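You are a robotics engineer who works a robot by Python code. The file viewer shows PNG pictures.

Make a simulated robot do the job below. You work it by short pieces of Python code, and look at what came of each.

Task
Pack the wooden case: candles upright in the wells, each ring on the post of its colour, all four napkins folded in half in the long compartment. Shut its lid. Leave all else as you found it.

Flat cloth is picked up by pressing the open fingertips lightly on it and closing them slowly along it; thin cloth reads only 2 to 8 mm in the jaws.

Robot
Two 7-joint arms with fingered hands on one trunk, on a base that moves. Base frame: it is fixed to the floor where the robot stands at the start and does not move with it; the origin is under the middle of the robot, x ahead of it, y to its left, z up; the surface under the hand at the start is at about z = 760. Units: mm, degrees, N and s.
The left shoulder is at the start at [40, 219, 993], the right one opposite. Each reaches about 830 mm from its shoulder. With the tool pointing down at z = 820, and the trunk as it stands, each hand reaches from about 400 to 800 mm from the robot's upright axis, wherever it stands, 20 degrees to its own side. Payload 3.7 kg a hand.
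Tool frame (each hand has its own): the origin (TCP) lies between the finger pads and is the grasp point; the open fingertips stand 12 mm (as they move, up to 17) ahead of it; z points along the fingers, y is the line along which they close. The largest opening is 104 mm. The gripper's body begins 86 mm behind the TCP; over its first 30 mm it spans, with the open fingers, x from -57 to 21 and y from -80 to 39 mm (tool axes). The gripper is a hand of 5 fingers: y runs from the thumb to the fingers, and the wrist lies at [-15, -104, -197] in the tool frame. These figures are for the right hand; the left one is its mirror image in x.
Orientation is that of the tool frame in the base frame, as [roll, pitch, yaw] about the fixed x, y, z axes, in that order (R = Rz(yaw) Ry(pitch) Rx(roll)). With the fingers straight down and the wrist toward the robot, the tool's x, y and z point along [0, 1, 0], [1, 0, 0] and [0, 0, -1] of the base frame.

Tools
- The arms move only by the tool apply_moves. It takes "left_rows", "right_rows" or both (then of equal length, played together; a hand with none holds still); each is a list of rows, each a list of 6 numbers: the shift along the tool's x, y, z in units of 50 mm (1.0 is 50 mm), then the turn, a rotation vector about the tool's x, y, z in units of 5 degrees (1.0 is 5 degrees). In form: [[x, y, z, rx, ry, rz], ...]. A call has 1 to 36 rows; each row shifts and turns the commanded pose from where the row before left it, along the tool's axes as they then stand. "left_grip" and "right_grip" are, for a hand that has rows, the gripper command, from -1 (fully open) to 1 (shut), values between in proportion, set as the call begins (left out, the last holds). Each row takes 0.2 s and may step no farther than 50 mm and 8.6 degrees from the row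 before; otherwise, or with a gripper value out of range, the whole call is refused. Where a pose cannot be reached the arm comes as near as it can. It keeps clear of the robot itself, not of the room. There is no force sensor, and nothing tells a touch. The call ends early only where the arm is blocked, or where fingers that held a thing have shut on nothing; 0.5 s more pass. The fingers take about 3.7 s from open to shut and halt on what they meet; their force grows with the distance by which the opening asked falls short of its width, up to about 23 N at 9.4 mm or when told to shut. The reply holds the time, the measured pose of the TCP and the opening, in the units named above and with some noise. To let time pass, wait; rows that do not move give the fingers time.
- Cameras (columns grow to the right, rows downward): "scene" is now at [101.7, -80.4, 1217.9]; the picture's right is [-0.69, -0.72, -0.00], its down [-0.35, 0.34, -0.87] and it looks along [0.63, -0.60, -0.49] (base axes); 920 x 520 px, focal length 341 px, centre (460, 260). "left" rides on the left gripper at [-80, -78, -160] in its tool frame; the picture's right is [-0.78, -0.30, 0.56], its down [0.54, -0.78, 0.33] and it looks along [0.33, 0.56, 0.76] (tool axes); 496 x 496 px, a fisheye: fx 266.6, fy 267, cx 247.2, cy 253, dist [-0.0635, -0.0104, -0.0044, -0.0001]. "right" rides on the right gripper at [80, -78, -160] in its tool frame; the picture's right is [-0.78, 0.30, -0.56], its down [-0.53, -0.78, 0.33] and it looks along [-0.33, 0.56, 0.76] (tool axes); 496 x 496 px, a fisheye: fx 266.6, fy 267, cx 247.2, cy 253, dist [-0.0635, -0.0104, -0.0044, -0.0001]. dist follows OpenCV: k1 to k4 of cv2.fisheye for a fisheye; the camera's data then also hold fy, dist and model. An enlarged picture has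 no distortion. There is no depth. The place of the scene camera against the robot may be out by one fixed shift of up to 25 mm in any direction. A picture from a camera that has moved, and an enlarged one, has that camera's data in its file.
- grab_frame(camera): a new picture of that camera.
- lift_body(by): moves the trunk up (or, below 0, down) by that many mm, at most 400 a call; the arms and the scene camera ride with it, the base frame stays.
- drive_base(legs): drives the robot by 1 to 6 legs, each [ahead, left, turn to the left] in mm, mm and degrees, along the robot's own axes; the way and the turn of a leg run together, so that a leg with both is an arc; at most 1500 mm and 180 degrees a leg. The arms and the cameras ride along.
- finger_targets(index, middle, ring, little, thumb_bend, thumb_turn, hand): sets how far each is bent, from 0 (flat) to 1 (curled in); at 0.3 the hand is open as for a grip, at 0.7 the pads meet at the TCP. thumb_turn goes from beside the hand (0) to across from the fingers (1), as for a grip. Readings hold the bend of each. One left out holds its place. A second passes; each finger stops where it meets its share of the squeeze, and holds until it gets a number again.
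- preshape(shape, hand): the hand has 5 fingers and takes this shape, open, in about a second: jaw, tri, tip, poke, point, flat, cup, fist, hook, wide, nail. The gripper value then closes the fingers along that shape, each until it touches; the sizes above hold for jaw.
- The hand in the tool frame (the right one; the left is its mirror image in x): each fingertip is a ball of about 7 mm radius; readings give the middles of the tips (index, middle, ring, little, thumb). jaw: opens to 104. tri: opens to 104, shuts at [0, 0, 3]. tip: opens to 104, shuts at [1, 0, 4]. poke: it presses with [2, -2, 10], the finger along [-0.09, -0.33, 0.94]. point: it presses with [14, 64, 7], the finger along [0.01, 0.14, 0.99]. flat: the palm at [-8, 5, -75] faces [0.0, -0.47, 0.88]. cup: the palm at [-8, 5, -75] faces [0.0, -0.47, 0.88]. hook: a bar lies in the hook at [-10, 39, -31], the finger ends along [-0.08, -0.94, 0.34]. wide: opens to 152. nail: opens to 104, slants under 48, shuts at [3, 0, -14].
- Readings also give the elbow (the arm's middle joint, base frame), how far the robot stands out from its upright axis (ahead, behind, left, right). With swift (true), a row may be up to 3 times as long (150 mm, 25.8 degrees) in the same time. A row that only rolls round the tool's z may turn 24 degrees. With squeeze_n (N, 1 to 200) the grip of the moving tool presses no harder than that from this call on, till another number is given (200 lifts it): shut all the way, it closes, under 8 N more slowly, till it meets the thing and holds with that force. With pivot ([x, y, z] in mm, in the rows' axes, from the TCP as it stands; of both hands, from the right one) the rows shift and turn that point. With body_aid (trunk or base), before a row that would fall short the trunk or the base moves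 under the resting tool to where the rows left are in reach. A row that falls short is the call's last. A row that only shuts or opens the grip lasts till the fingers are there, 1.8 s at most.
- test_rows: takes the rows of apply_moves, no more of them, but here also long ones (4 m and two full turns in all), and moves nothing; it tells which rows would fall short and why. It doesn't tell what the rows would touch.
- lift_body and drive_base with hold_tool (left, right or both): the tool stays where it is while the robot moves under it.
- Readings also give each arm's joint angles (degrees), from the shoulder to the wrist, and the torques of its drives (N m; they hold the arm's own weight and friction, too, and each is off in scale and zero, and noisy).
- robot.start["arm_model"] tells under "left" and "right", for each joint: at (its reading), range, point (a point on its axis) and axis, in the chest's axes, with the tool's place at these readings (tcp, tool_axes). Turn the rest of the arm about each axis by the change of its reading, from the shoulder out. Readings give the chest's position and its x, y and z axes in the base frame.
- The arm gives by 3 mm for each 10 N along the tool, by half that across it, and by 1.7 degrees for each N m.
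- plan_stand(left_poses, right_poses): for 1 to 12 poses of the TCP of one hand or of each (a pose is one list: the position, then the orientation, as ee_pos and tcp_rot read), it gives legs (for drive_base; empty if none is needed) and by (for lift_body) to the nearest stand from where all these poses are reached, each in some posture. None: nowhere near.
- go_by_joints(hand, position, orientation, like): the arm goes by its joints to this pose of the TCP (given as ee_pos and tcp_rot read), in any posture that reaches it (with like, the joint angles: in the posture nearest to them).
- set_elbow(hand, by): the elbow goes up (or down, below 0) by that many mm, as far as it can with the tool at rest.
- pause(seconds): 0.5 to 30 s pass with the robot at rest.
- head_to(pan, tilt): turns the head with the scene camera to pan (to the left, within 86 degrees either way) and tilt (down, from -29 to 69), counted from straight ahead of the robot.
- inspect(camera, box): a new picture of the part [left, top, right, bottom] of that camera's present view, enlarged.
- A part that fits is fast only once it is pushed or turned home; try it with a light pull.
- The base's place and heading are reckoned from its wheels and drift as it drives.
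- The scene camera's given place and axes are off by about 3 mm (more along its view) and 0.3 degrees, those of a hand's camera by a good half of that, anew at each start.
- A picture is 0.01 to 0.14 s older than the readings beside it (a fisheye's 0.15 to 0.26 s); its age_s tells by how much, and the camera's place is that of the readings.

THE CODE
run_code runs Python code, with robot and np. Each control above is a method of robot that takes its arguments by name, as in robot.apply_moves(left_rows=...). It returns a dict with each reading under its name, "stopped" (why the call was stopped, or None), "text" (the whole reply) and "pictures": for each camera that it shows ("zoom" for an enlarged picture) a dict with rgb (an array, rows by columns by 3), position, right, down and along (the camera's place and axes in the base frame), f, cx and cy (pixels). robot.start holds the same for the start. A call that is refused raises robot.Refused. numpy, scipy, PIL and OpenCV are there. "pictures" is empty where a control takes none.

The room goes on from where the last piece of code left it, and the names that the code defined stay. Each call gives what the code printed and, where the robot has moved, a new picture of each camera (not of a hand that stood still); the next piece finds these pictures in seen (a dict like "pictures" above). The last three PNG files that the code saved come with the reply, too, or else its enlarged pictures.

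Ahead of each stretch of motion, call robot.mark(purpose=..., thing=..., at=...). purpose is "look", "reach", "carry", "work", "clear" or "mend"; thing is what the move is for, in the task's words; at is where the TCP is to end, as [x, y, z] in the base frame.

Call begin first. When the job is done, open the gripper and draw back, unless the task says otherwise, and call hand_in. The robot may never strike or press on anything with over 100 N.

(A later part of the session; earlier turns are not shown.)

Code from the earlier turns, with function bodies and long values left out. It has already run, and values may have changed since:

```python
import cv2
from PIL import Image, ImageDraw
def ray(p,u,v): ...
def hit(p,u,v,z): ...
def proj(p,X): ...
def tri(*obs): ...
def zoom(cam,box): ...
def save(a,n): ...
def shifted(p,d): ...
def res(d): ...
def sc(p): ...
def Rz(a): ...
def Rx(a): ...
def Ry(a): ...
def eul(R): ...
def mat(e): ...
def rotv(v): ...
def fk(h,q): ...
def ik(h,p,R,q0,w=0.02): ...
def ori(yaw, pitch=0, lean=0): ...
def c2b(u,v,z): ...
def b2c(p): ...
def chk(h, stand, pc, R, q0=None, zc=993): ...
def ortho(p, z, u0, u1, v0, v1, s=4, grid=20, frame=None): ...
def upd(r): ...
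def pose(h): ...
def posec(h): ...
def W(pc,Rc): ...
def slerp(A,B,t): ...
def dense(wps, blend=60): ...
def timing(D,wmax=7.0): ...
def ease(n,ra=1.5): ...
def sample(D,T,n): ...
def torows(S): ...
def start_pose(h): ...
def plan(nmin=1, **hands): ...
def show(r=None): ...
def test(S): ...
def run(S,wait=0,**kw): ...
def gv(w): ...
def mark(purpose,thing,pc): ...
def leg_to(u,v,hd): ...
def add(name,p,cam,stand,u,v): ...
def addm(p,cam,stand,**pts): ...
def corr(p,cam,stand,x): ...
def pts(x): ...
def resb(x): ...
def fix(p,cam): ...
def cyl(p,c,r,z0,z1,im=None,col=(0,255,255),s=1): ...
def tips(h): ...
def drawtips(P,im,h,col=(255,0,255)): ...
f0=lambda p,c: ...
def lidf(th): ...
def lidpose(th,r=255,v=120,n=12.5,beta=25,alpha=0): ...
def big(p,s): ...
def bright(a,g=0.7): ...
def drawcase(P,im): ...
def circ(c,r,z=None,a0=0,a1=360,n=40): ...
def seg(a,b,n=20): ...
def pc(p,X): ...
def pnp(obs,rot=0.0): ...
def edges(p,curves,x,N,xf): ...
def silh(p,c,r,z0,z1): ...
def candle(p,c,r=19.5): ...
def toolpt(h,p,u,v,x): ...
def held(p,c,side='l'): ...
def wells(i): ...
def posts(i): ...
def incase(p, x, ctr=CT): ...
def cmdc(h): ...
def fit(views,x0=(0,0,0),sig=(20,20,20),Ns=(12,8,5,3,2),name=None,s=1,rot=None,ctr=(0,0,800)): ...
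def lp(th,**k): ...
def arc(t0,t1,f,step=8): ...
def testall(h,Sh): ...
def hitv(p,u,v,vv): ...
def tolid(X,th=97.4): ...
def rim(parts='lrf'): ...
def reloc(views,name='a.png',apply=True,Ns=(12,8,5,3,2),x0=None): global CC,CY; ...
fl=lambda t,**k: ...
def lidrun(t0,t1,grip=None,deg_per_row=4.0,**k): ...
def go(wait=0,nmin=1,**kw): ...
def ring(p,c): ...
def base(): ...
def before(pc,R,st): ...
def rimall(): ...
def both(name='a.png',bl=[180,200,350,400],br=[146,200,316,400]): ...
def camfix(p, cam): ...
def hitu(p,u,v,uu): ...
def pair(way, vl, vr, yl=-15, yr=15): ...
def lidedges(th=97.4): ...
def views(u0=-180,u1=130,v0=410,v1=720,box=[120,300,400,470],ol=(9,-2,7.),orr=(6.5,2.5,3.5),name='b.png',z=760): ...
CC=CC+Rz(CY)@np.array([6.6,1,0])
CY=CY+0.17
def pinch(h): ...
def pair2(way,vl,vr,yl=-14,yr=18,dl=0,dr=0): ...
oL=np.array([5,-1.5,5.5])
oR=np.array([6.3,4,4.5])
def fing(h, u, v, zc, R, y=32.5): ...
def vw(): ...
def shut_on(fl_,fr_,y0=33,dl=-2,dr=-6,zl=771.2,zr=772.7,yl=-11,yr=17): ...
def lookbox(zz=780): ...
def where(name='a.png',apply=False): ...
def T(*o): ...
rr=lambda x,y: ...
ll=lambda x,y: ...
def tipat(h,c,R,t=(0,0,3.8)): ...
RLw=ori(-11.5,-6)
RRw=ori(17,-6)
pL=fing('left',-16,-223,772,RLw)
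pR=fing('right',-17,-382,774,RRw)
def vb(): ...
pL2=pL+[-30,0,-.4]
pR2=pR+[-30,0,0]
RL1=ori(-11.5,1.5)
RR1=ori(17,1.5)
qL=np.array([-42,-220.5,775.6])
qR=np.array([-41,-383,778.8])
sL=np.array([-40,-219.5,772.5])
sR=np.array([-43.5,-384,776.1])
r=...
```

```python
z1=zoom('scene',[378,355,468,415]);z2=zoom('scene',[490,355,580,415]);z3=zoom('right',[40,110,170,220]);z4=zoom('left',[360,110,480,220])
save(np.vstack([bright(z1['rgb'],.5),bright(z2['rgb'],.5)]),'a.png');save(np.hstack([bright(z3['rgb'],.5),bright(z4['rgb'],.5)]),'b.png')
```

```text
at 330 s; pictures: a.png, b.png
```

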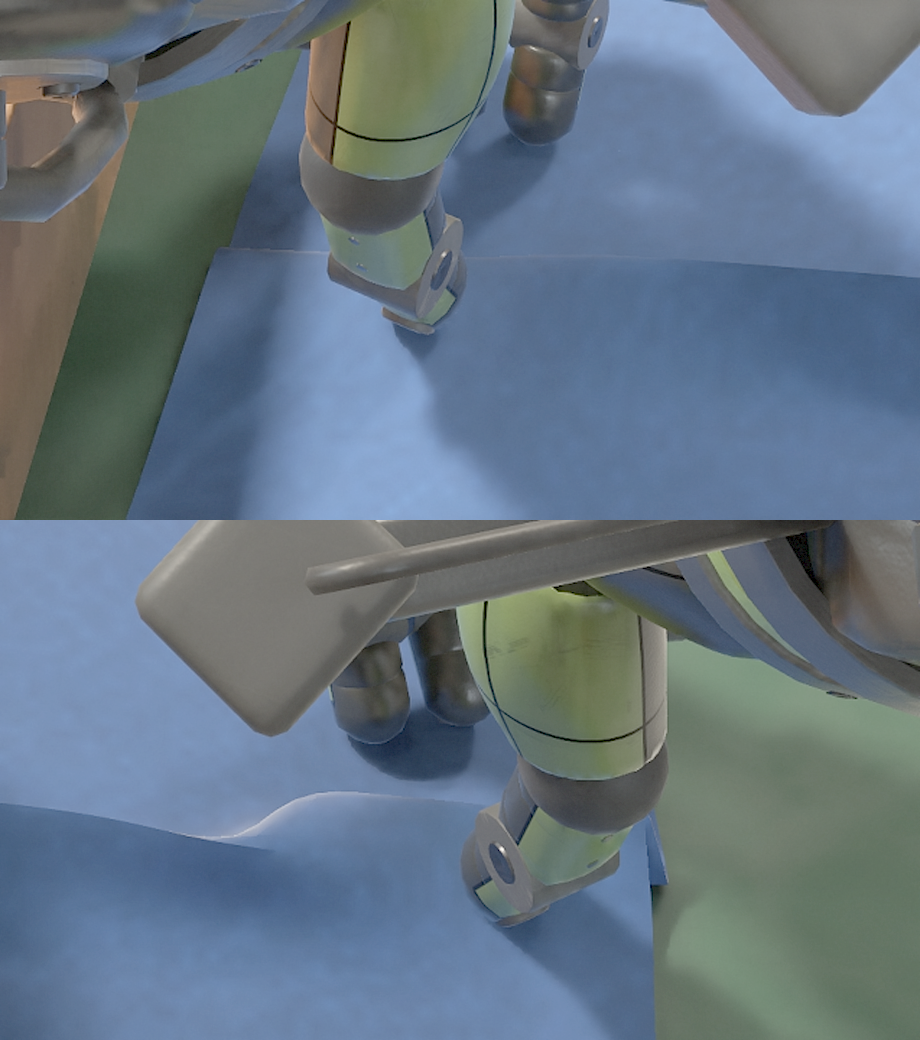

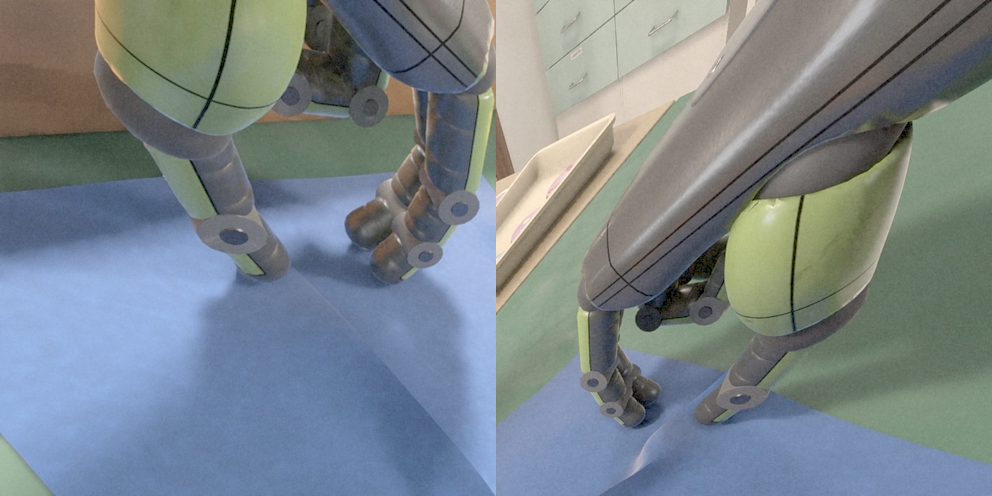

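```python
S={}
for h,f,y0,zc,yw,d in(('left',(-25.5,-222),19.8,772.0,-11.5,43),('right',(-32,-382.5),18.5,774.8,17,40)):
    s=[start_pose(h)];n=20
    for k in range(1,n+1):
        R=ori(yw,1.5-11.5*min(k/3,1));y=min(y0+2.8*k,32.5)
        s.append(W(fing(h,f[0]+d*max(k-1.5,0)/(n-1.5),f[1],zc,R,y),R))
    S[h]=s;print(np.round(np.array(torows(s))[:5,:3]*50,1).tolist())
mark('mend','blue napkin',b2c(S['left'][-1][0]))
r=run(S,left_grip=gv(50),right_grip=gv(50))
show();print(r['left_fingertips'],r['right_fingertips']);both()
def vb(): views(-200,120,-450,-140,[340,280,620,490],ol=oL,orr=oR)
vb()
```

```text
[[-0.0, -2.5, -0.5], [0.2, -1.3, -1.7], [0.5, -0.2, -2.1], [0.5, -0.6, -0.4], [0.5, 0.7, -0.4]]
[[0.1, -2.5, 0.4], [-0.3, -1.4, -1.6], [-0.6, -0.4, -2.0], [-0.6, -0.8, -0.4], [-0.6, -0.8, -0.4]]
left err [-0.3  3.6  2.5] ang 0.4
right err [-0.6  1.6  1.4] ang 0.7
left [  -8.5 -213.7  780.1] z [-0.17, 0.03, -0.99] w 51.5 q [90.0, 28.0, -90.0, 97.0, -113.0, 74.0, -123.0] el [-213.   74.  995.]
right [ -16.3 -386.   781.8] z [-0.16, -0.04, -0.99] w 49.3 q [108.0, 38.0, -113.0, 106.0, 76.0, -59.0, 60.0] el [-205. -676. 1068.]
t 334.2 base [-522.9 -294. ] 3.4 chest z 996.6
[[-9.1, 32.7, 3.9], [8.7, 32.9, 3.9], [25.7, -7.2, -56.3], [35.4, -7.9, -61.8], [0.4, -33.0, 3.3]] [[9.0, 31.5, 4.8], [-9.1, 31.2, 4.7], [-24.6, -7.3, -54.7], [-37.2, -8.0, -62.4], [0.2, -33.3, 2.7]]
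at 335 s; pictures: scene, right, left, a.png, b.png
```

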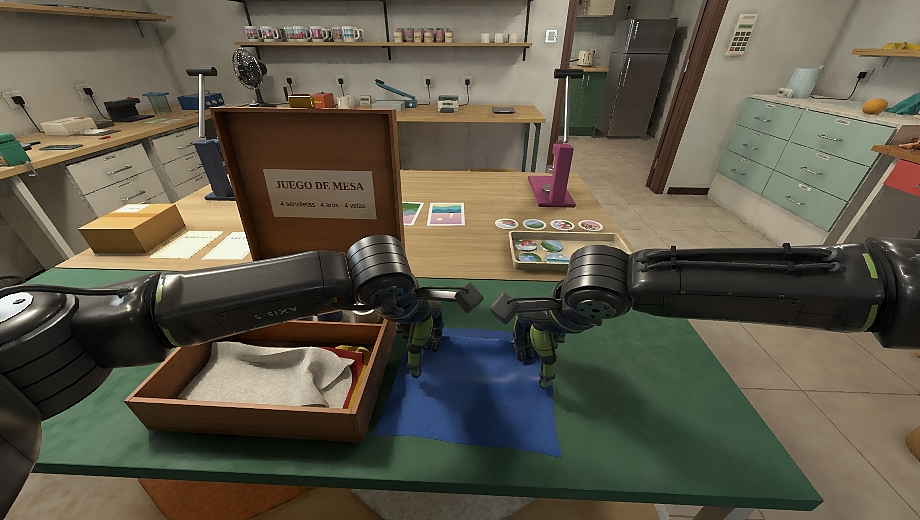

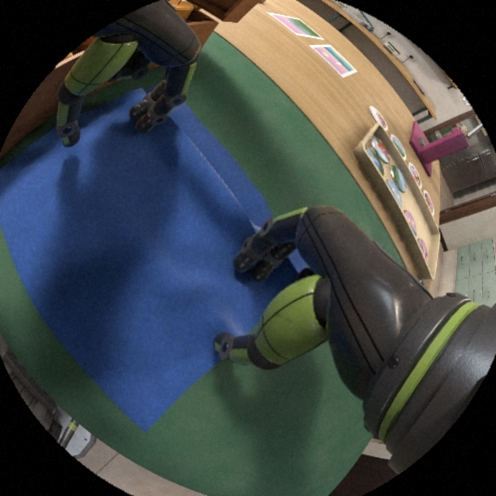

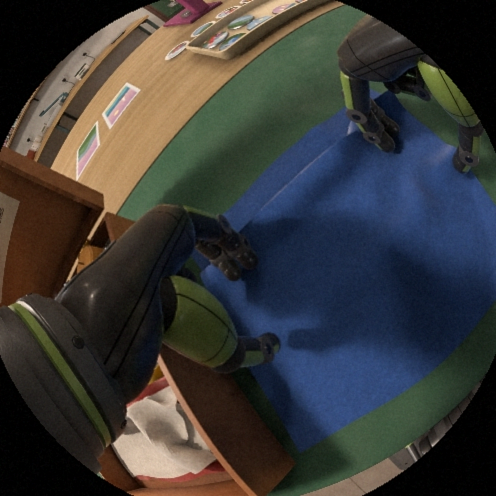

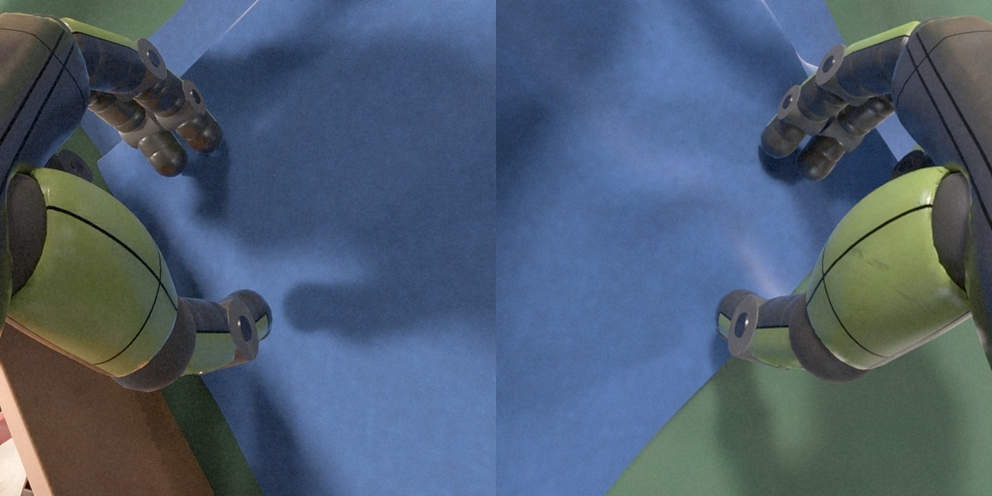

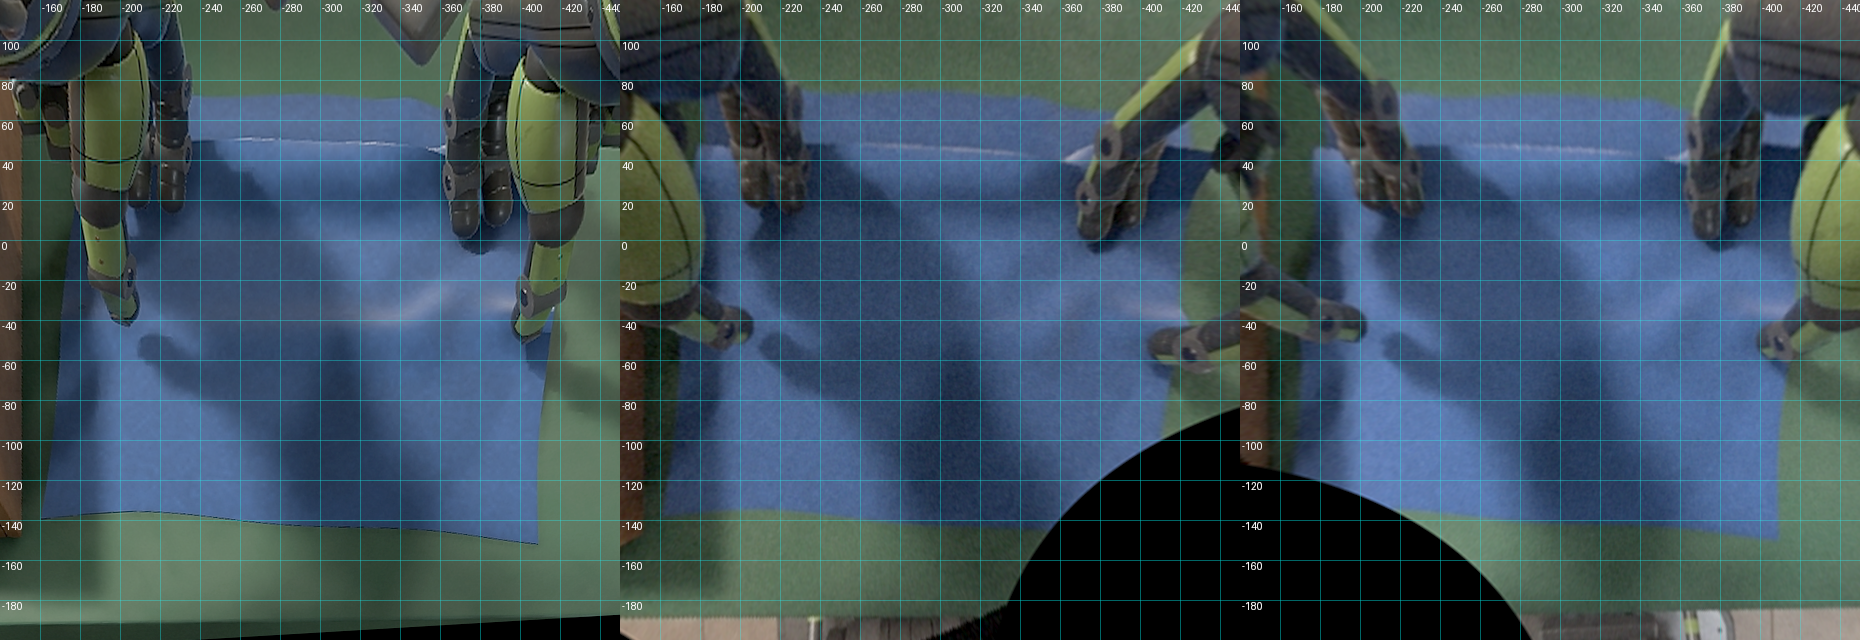

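```python
FL=(18.5,-222.5);FR=(8.5,-382.5);zl,zr=772.3,775.9
S={}
for h,f,zc,yw in(('left',FL,zl,-11.5),('right',FR,zr,17)):
    S[h]=[start_pose(h)]+[W(fing(h,f[0],f[1],zc,ori(yw,p),32.5),ori(yw,p)) for p in(-7,-3,-.3)]
mark('reach','blue napkin',(-20,-219,772))
r=run(S);show();print(r['left_fingertips'],r['right_fingertips'])
z1=zoom('scene',[378,340,468,400]);z2=zoom('scene',[490,340,580,400]);z3=zoom('right',[40,100,180,210]);z4=zoom('left',[350,100,490,220])
save(np.vstack([bright(z1['rgb'],.5),bright(z2['rgb'],.5)]),'a.png');save(np.hstack([bright(z3['rgb'],.5),bright(z4['rgb'],.5)]),'c.png');vb()
```

```text
left err [0.3 3.8 2.5] ang 0.4
right err [0.4 1.2 0.8] ang 0.1
left [  -8.  -213.7  775. ] z [-0.0, -0.01, -1.0] w 51.1 q [88.0, 32.0, -92.0, 106.0, -126.0, 70.0, -114.0] el [-224.   91.  986.]
right [ -15.8 -386.8  776.9] z [-0.0, -0.0, -1.0] w 50.8 q [106.0, 41.0, -114.0, 114.0, 59.0, -56.0, 72.0] el [-214. -694. 1058.]
t 335.6 base [-522.9 -294.1] 3.4 chest z 996.3
[[-9.1, 32.7, 3.9], [9.1, 31.8, 2.4], [25.7, -7.2, -56.3], [35.4, -7.9, -61.8], [0.4, -33.0, 3.3]] [[8.4, 35.5, 4.2], [-8.9, 30.8, 3.6], [-24.6, -7.3, -54.7], [-37.2, -8.0, -62.4], [0.3, -31.7, 2.4]]
at 336 s; pictures: scene, right, left, a.png, c.png, b.png
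```

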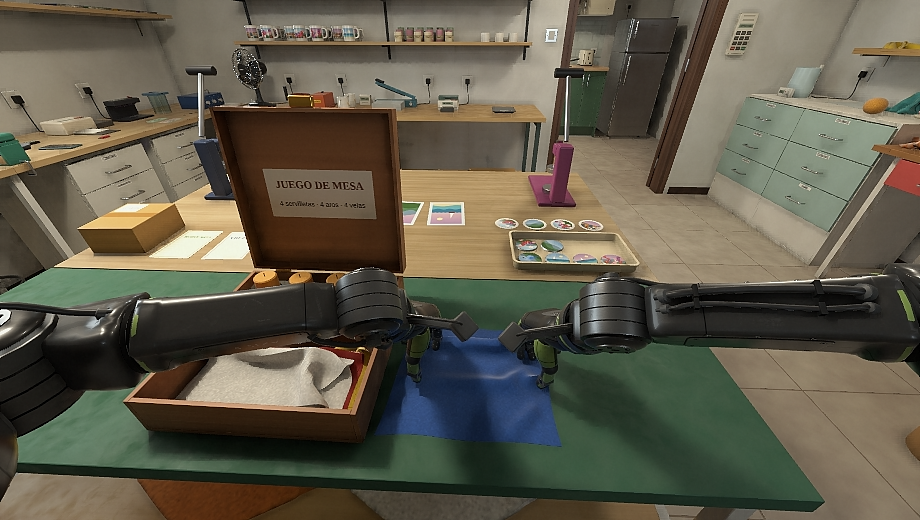

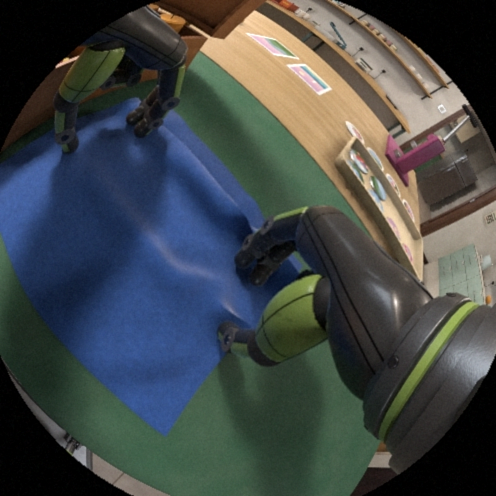

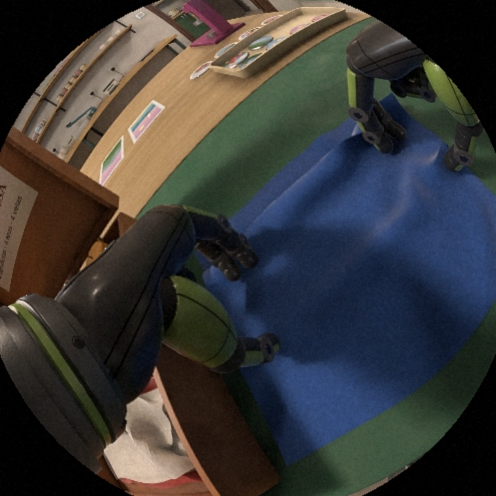

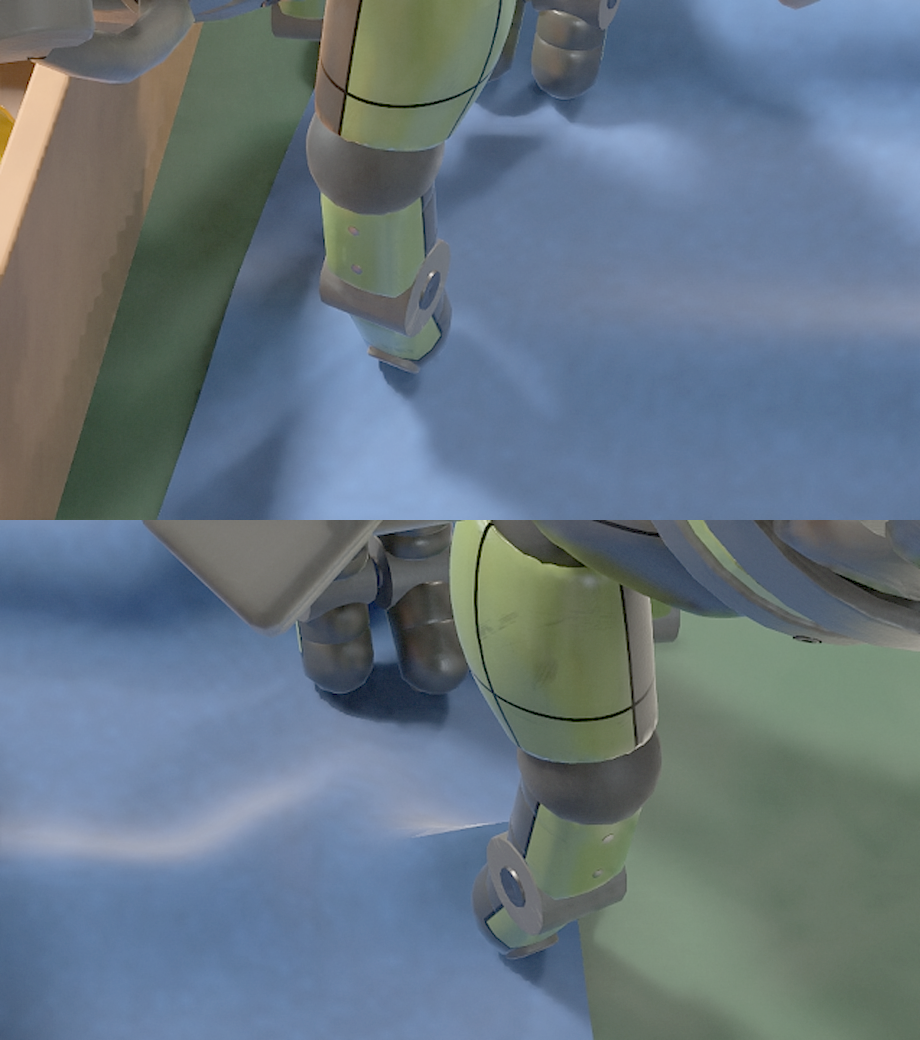

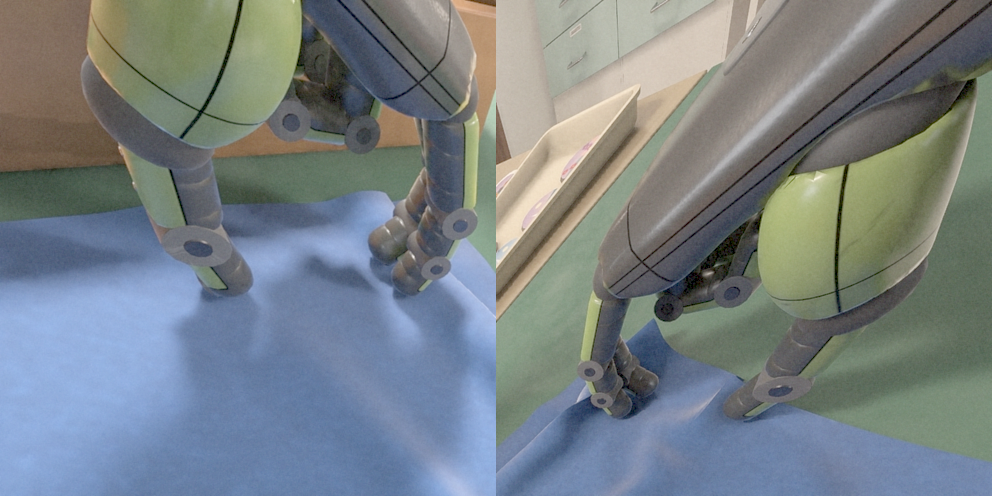

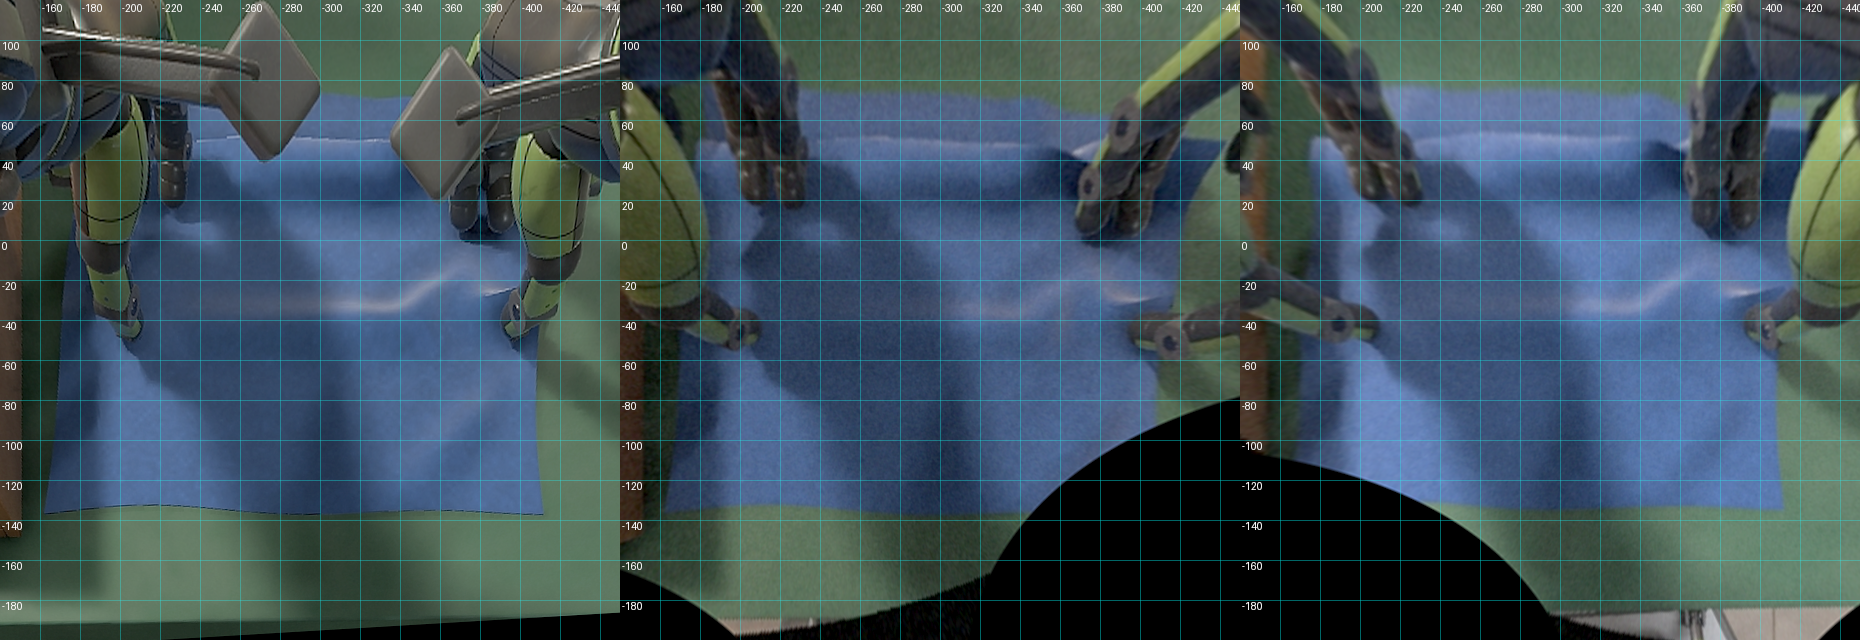

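```python
S={}
for h,f,zc,yw in(('left',FL,772.3,-11.5),('right',FR,776.4,17)):
    s=[start_pose(h)];n=9
    for k in range(1,n+1):
        R=ori(yw,-1.3);y=32.5-25*k/n;d=36*k/n
        s.append(W(fing(h,f[0]-d*np.cos(np.radians(yw)),f[1]-d*np.sin(np.radians(yw)),zc,R,y),R))
    S[h]=s
r=run(S,wait=3,left_grip=1,right_grip=1,squeeze_n=16)
show();print(r['left_fingertips'],r['right_fingertips']);both();vb()
```

```text
left err [0.6 4.5 2.8] ang 0.3
right err [1.1 1.5 0.4] ang 0.3
left [ -18.4 -210.8  775.3] z [-0.02, 0.0, -1.0] w 0.0 q [88.0, 33.0, -92.0, 108.0, -125.0, 71.0, -114.0] el [-226.   95.  987.]
right [ -25.6 -389.7  777. ] z [-0.02, -0.01, -1.0] w 8.4 q [107.0, 42.0, -115.0, 116.0, 60.0, -57.0, 72.0] el [-217. -696. 1062.]
t 339.1 base [-522.9 -294.1] 3.4 chest z 995.7
[[-8.3, 13.6, 3.2], [8.3, 3.7, 5.9], [25.0, -7.0, -56.9], [35.8, -8.3, -63.2], [-1.2, -6.7, 4.5]] [[7.6, 11.4, 3.2], [-9.1, 8.5, 2.9], [-24.5, -4.1, -65.9], [-36.0, -6.5, -70.1], [2.3, -2.1, 0.3]]
at 340 s; pictures: scene, right, left, a.png, b.png
```

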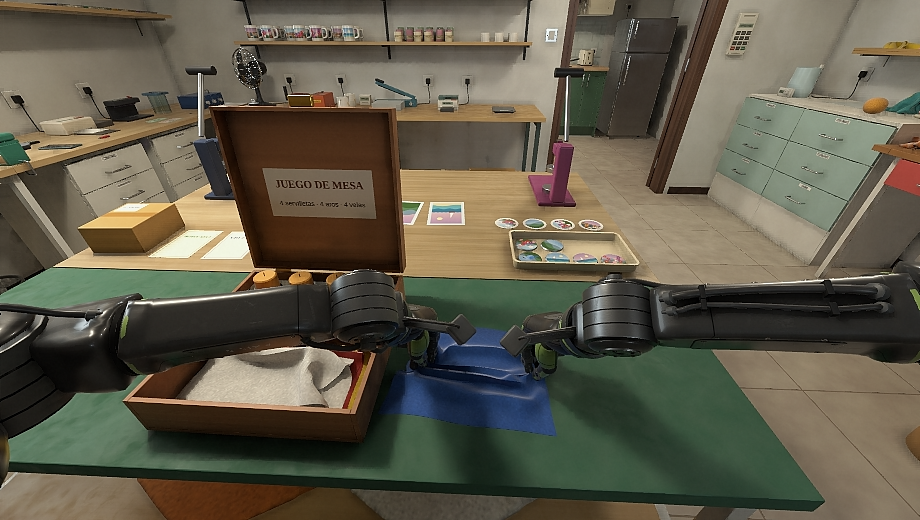

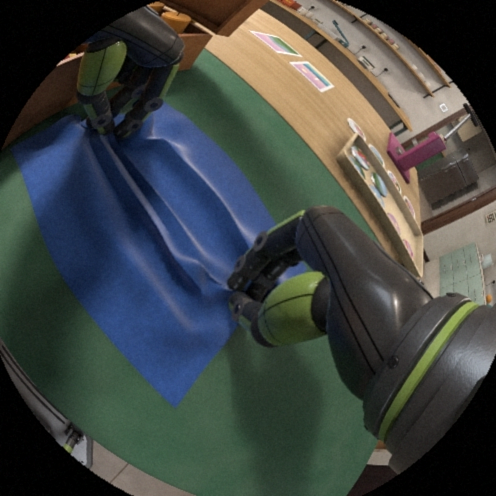

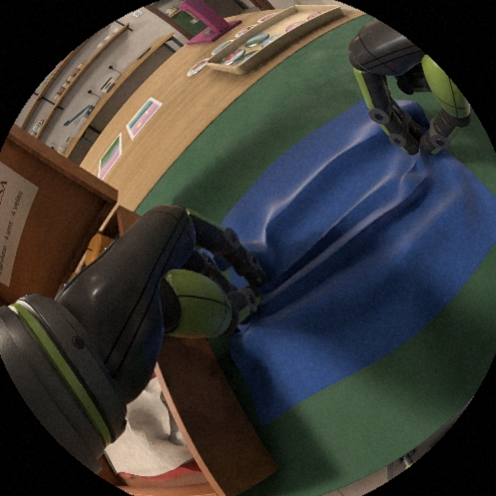

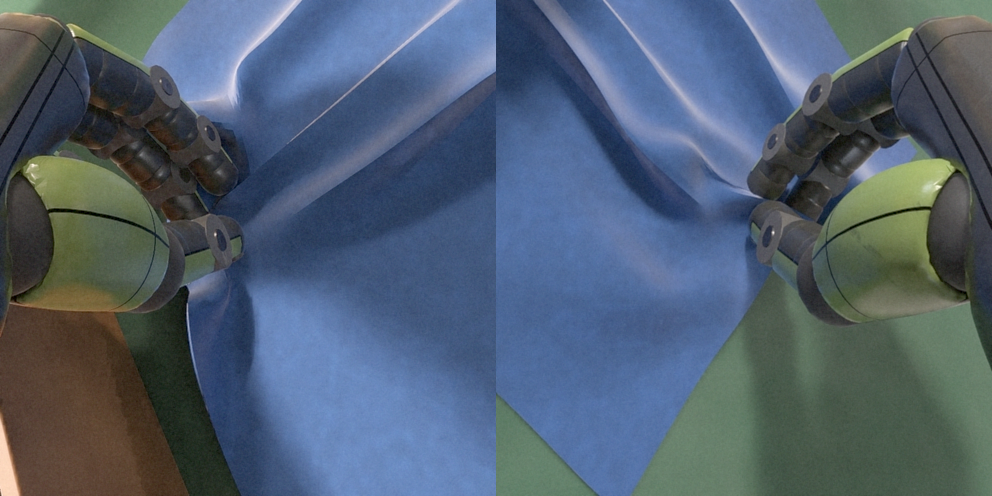

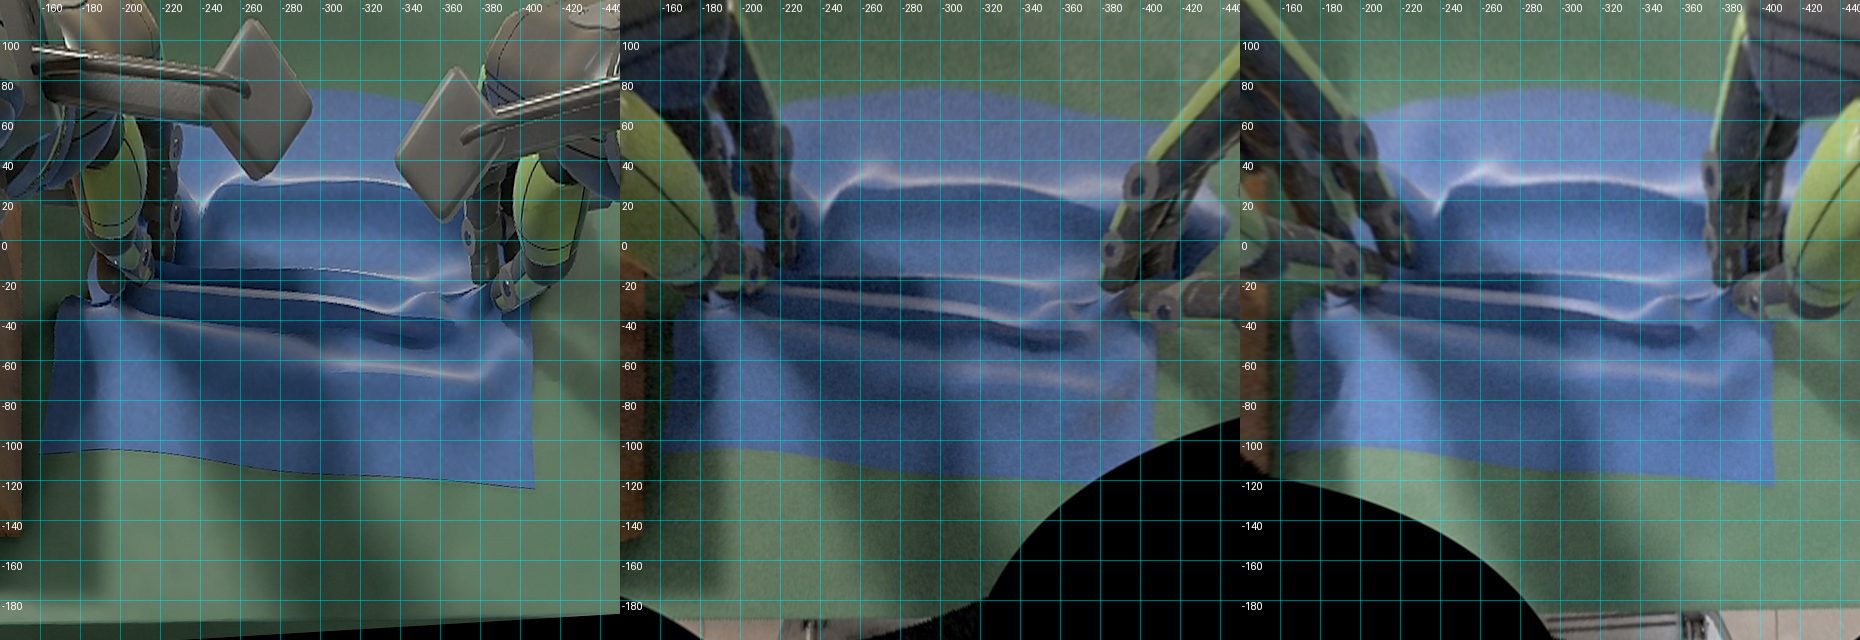

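```python
cl,Rl=cmdc('left');cr,Rr=cmdc('right')
mark('carry','blue napkin',cl+[0,-4,50])
r=go(left=[(cl+[0,0,8],Rl,3,3),(cl+[0,-3,52],Rl,8)],right=[(cr+[0,0,6],Rr,3,3),(cr+[0,-3,50],Rr,8)])
show();print(r['left_fingertips'],r['right_fingertips']);both();vb()
```

```text
left err [0.8 4.1 1. ] ang 0.1
right err [ 0.6  0.5 -1.7] ang 0.3
left [ -18.2 -214.2  825.5] z [-0.02, 0.0, -1.0] w 0.0 q [93.0, 32.0, -88.0, 107.0, -118.0, 75.0, -116.0] el [-225.   92. 1013.]
right [ -26.2 -393.7  824.9] z [-0.02, -0.01, -1.0] w 8.1 q [113.0, 43.0, -112.0, 116.0, 69.0, -60.0, 67.0] el [-229. -701. 1086.]
t 342.5 base [-522.9 -294.1] 3.4 chest z 995.6
[[-9.1, 13.7, 4.1], [10.5, -6.1, -1.1], [25.1, -4.1, -66.1], [37.0, -6.3, -70.9], [-0.2, 9.2, -2.2]] [[7.6, 11.4, 3.2], [-9.4, 8.0, 3.5], [-24.5, -4.1, -65.9], [-36.0, -6.5, -70.1], [2.3, -2.1, 0.3]]
at 342 s; pictures: scene, right, left, a.png, b.png
```

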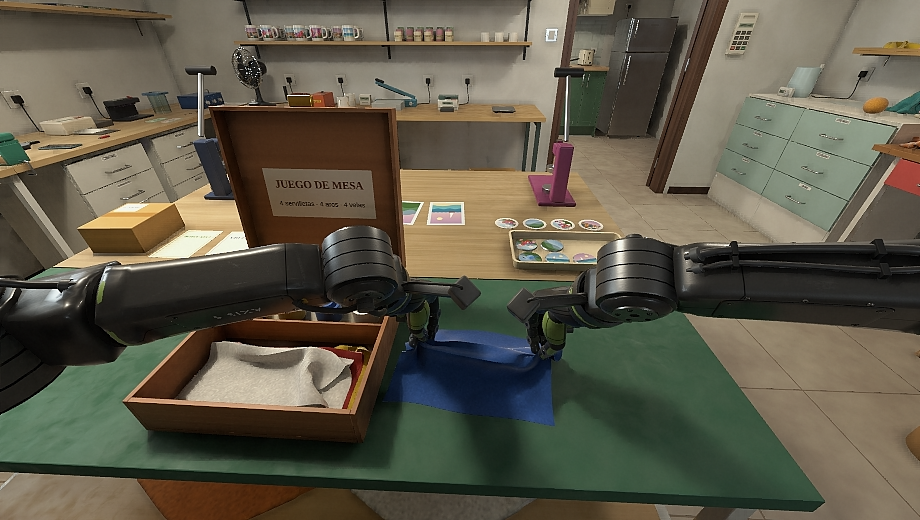

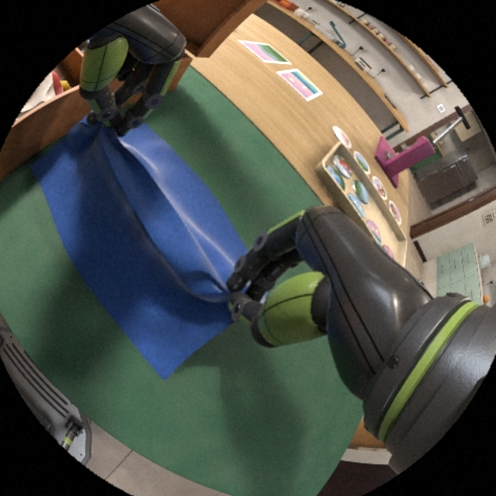

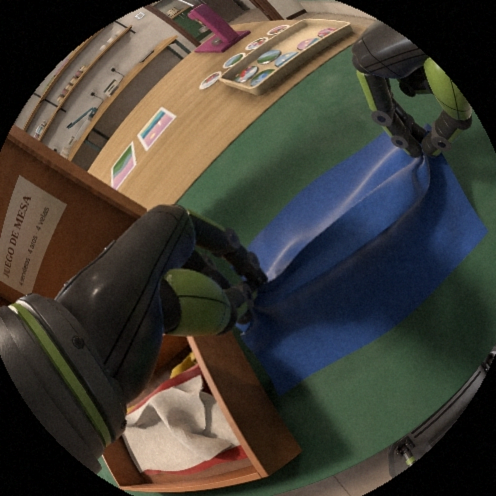

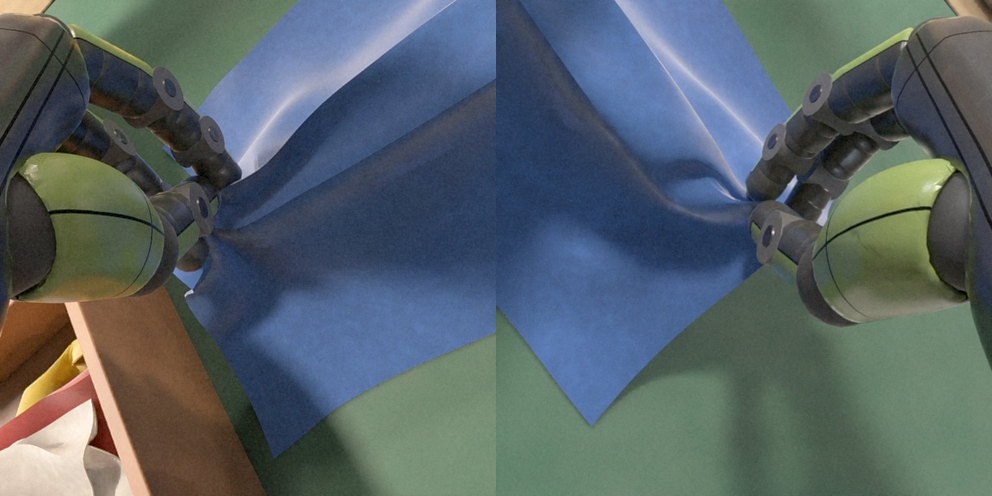

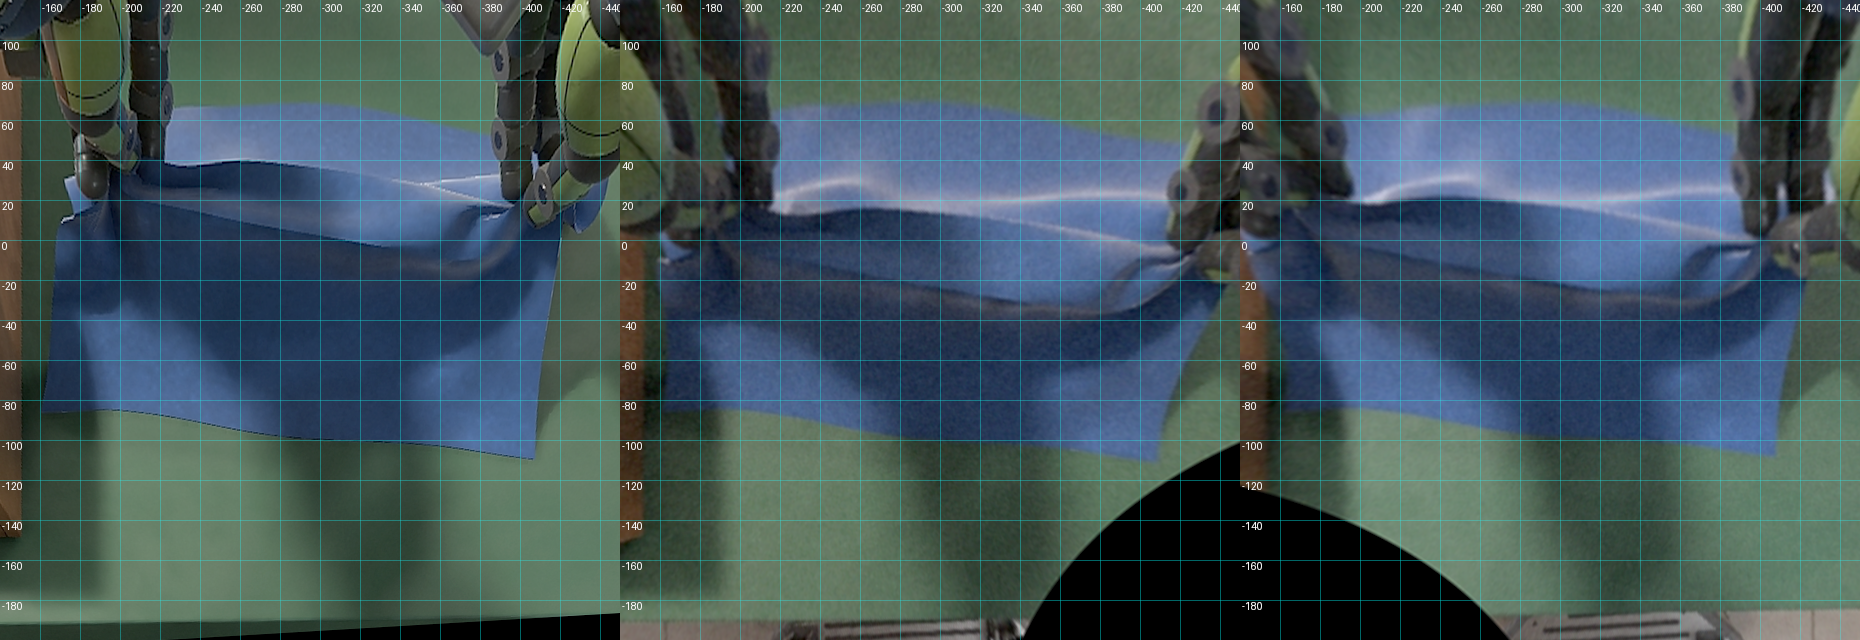

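```python
cl,Rl=cmdc('left');cr,Rr=cmdc('right')
mark('carry','blue napkin',(-40,-218,915))
r=go(left=[((-40,-218,915),Rl,14)],right=[((-40,-396,917),Rr,14)])
show();print(r['left_fingertips'],r['right_fingertips']);both(bl=[170,170,420,420],br=[76,170,326,420])
z=zoom('scene',[370,260,600,420]);save(bright(z['rgb'],.5),'b.png')
```

```text
left err [0.5 3.7 0.7] ang 0.1
right err [ 0.   0.8 -1.4] ang 0.3
left [ -39.5 -214.3  915.7] z [-0.02, 0.0, -1.0] w 0.0 q [103.0, 32.0, -83.0, 108.0, -106.0, 82.0, -118.0] el [-233.   93. 1062.]
right [ -40.  -395.2  915.6] z [-0.02, -0.01, -1.0] w 8.1 q [123.0, 44.0, -106.0, 114.0, 84.0, -67.0, 60.0] el [-251. -707. 1122.]
t 344.6 base [-522.9 -294.1] 3.4 chest z 994.8
[[-9.1, 13.7, 4.1], [10.5, -6.1, -1.1], [25.1, -4.1, -66.1], [37.0, -6.3, -70.9], [-0.2, 9.2, -2.2]] [[7.6, 11.4, 3.2], [-9.4, 8.0, 3.5], [-24.5, -4.1, -65.9], [-36.0, -6.5, -70.1], [2.3, -2.1, 0.3]]
at 346 s; pictures: scene, right, left, a.png, b.png
```

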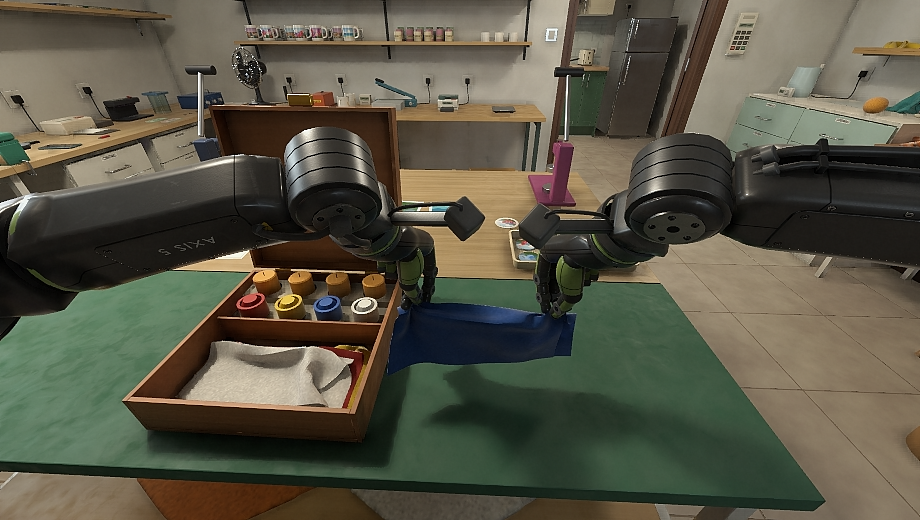

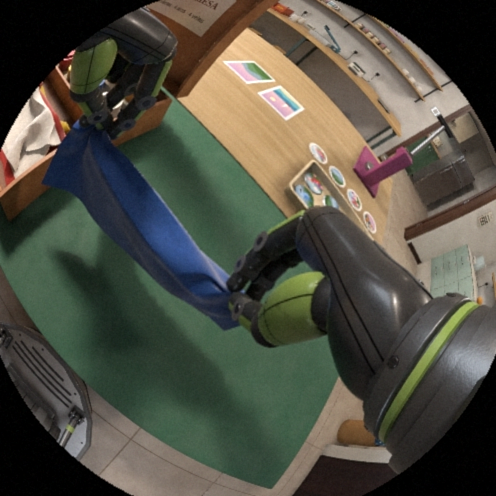

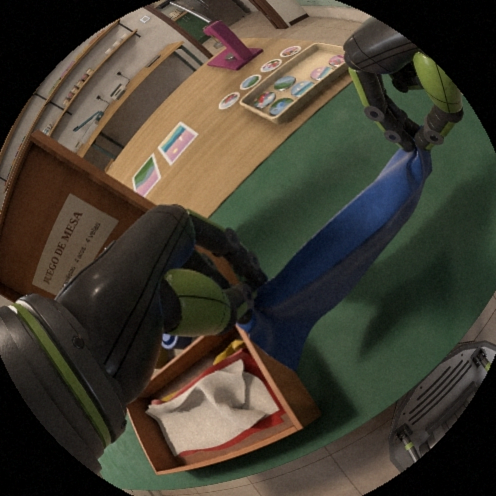

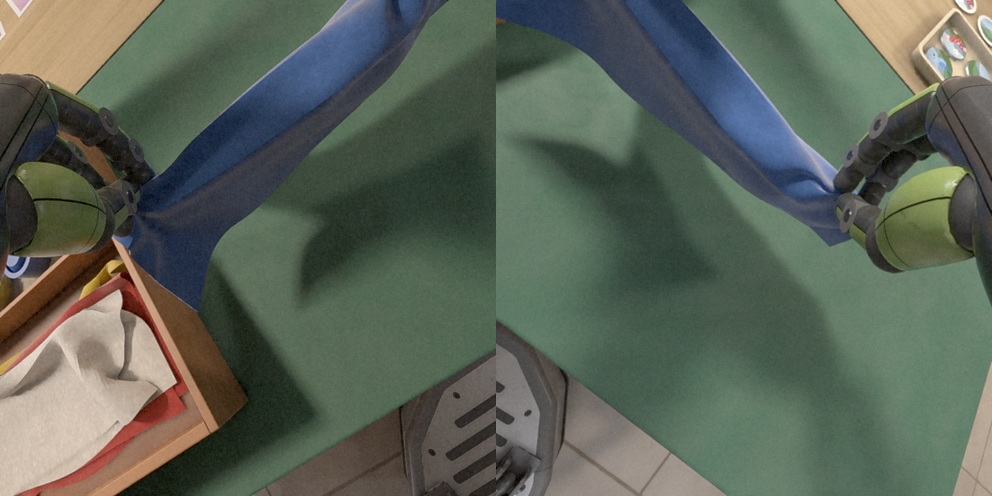

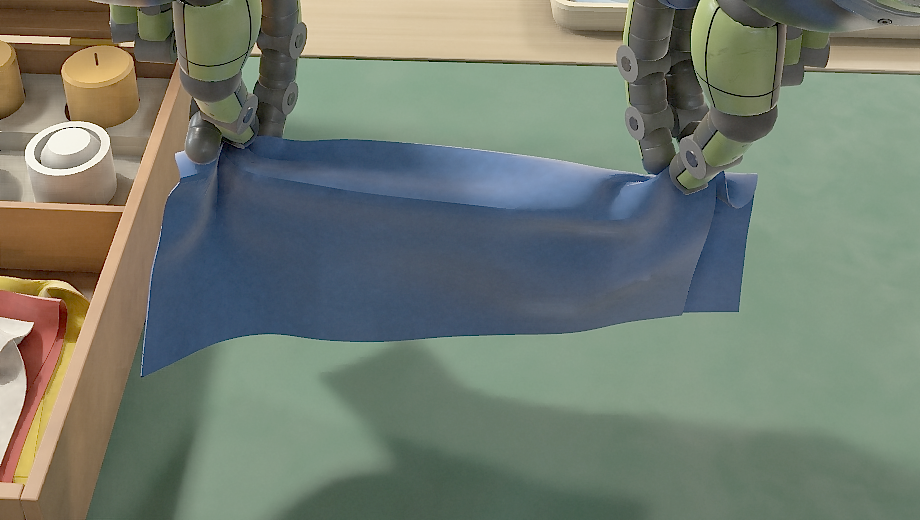

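```python
Z=camfix(z,'s');L=incase(zoom('left',[230,140,440,360]),oL);R_=incase(zoom('right',[60,140,270,360]),oR)
def section(p,v,u0=-120,u1=20,z0=780,z1=940,s=3):
    U,Zz=np.meshgrid(np.arange(u0,u1,1/s),np.arange(z1,z0,-1/s))
    P=np.stack([U.ravel(),np.full(U.size,v),Zz.ravel()],1)@Rz(CY).T+CC
    q=proj(p,P).astype(np.float32);im=bright(cv2.remap(np.ascontiguousarray(p['rgb']),q[:,0].reshape(U.shape),q[:,1].reshape(U.shape),cv2.INTER_CUBIC),.5)
    return im
def grid(im,u0=-120,z1=940,s=3):
    I=Image.fromarray(im);d=ImageDraw.Draw(I,'RGBA')
    for k in range(0,200,20):
        d.line([(k*s,0),(k*s,I.height)],fill=(255,255,0,60));d.text((k*s+2,2),str(u0+k));d.line([(0,k*s),(I.width,k*s)],fill=(255,255,0,60));d.text((2,k*s+10),str(z1-k))
    return np.array(I)
rows=[]
for v in(-260,-330):
    a,b,c=[section(p,v) for p in(Z,L,R_)];rows.append(np.hstack([grid(a),grid(b),grid(c),grid(((a.astype(int)+(b if v>-300 else c))//2).astype(np.uint8))]))
save(np.vstack(rows),'a.png')
```

```text
at 346 s; pictures: a.png
```

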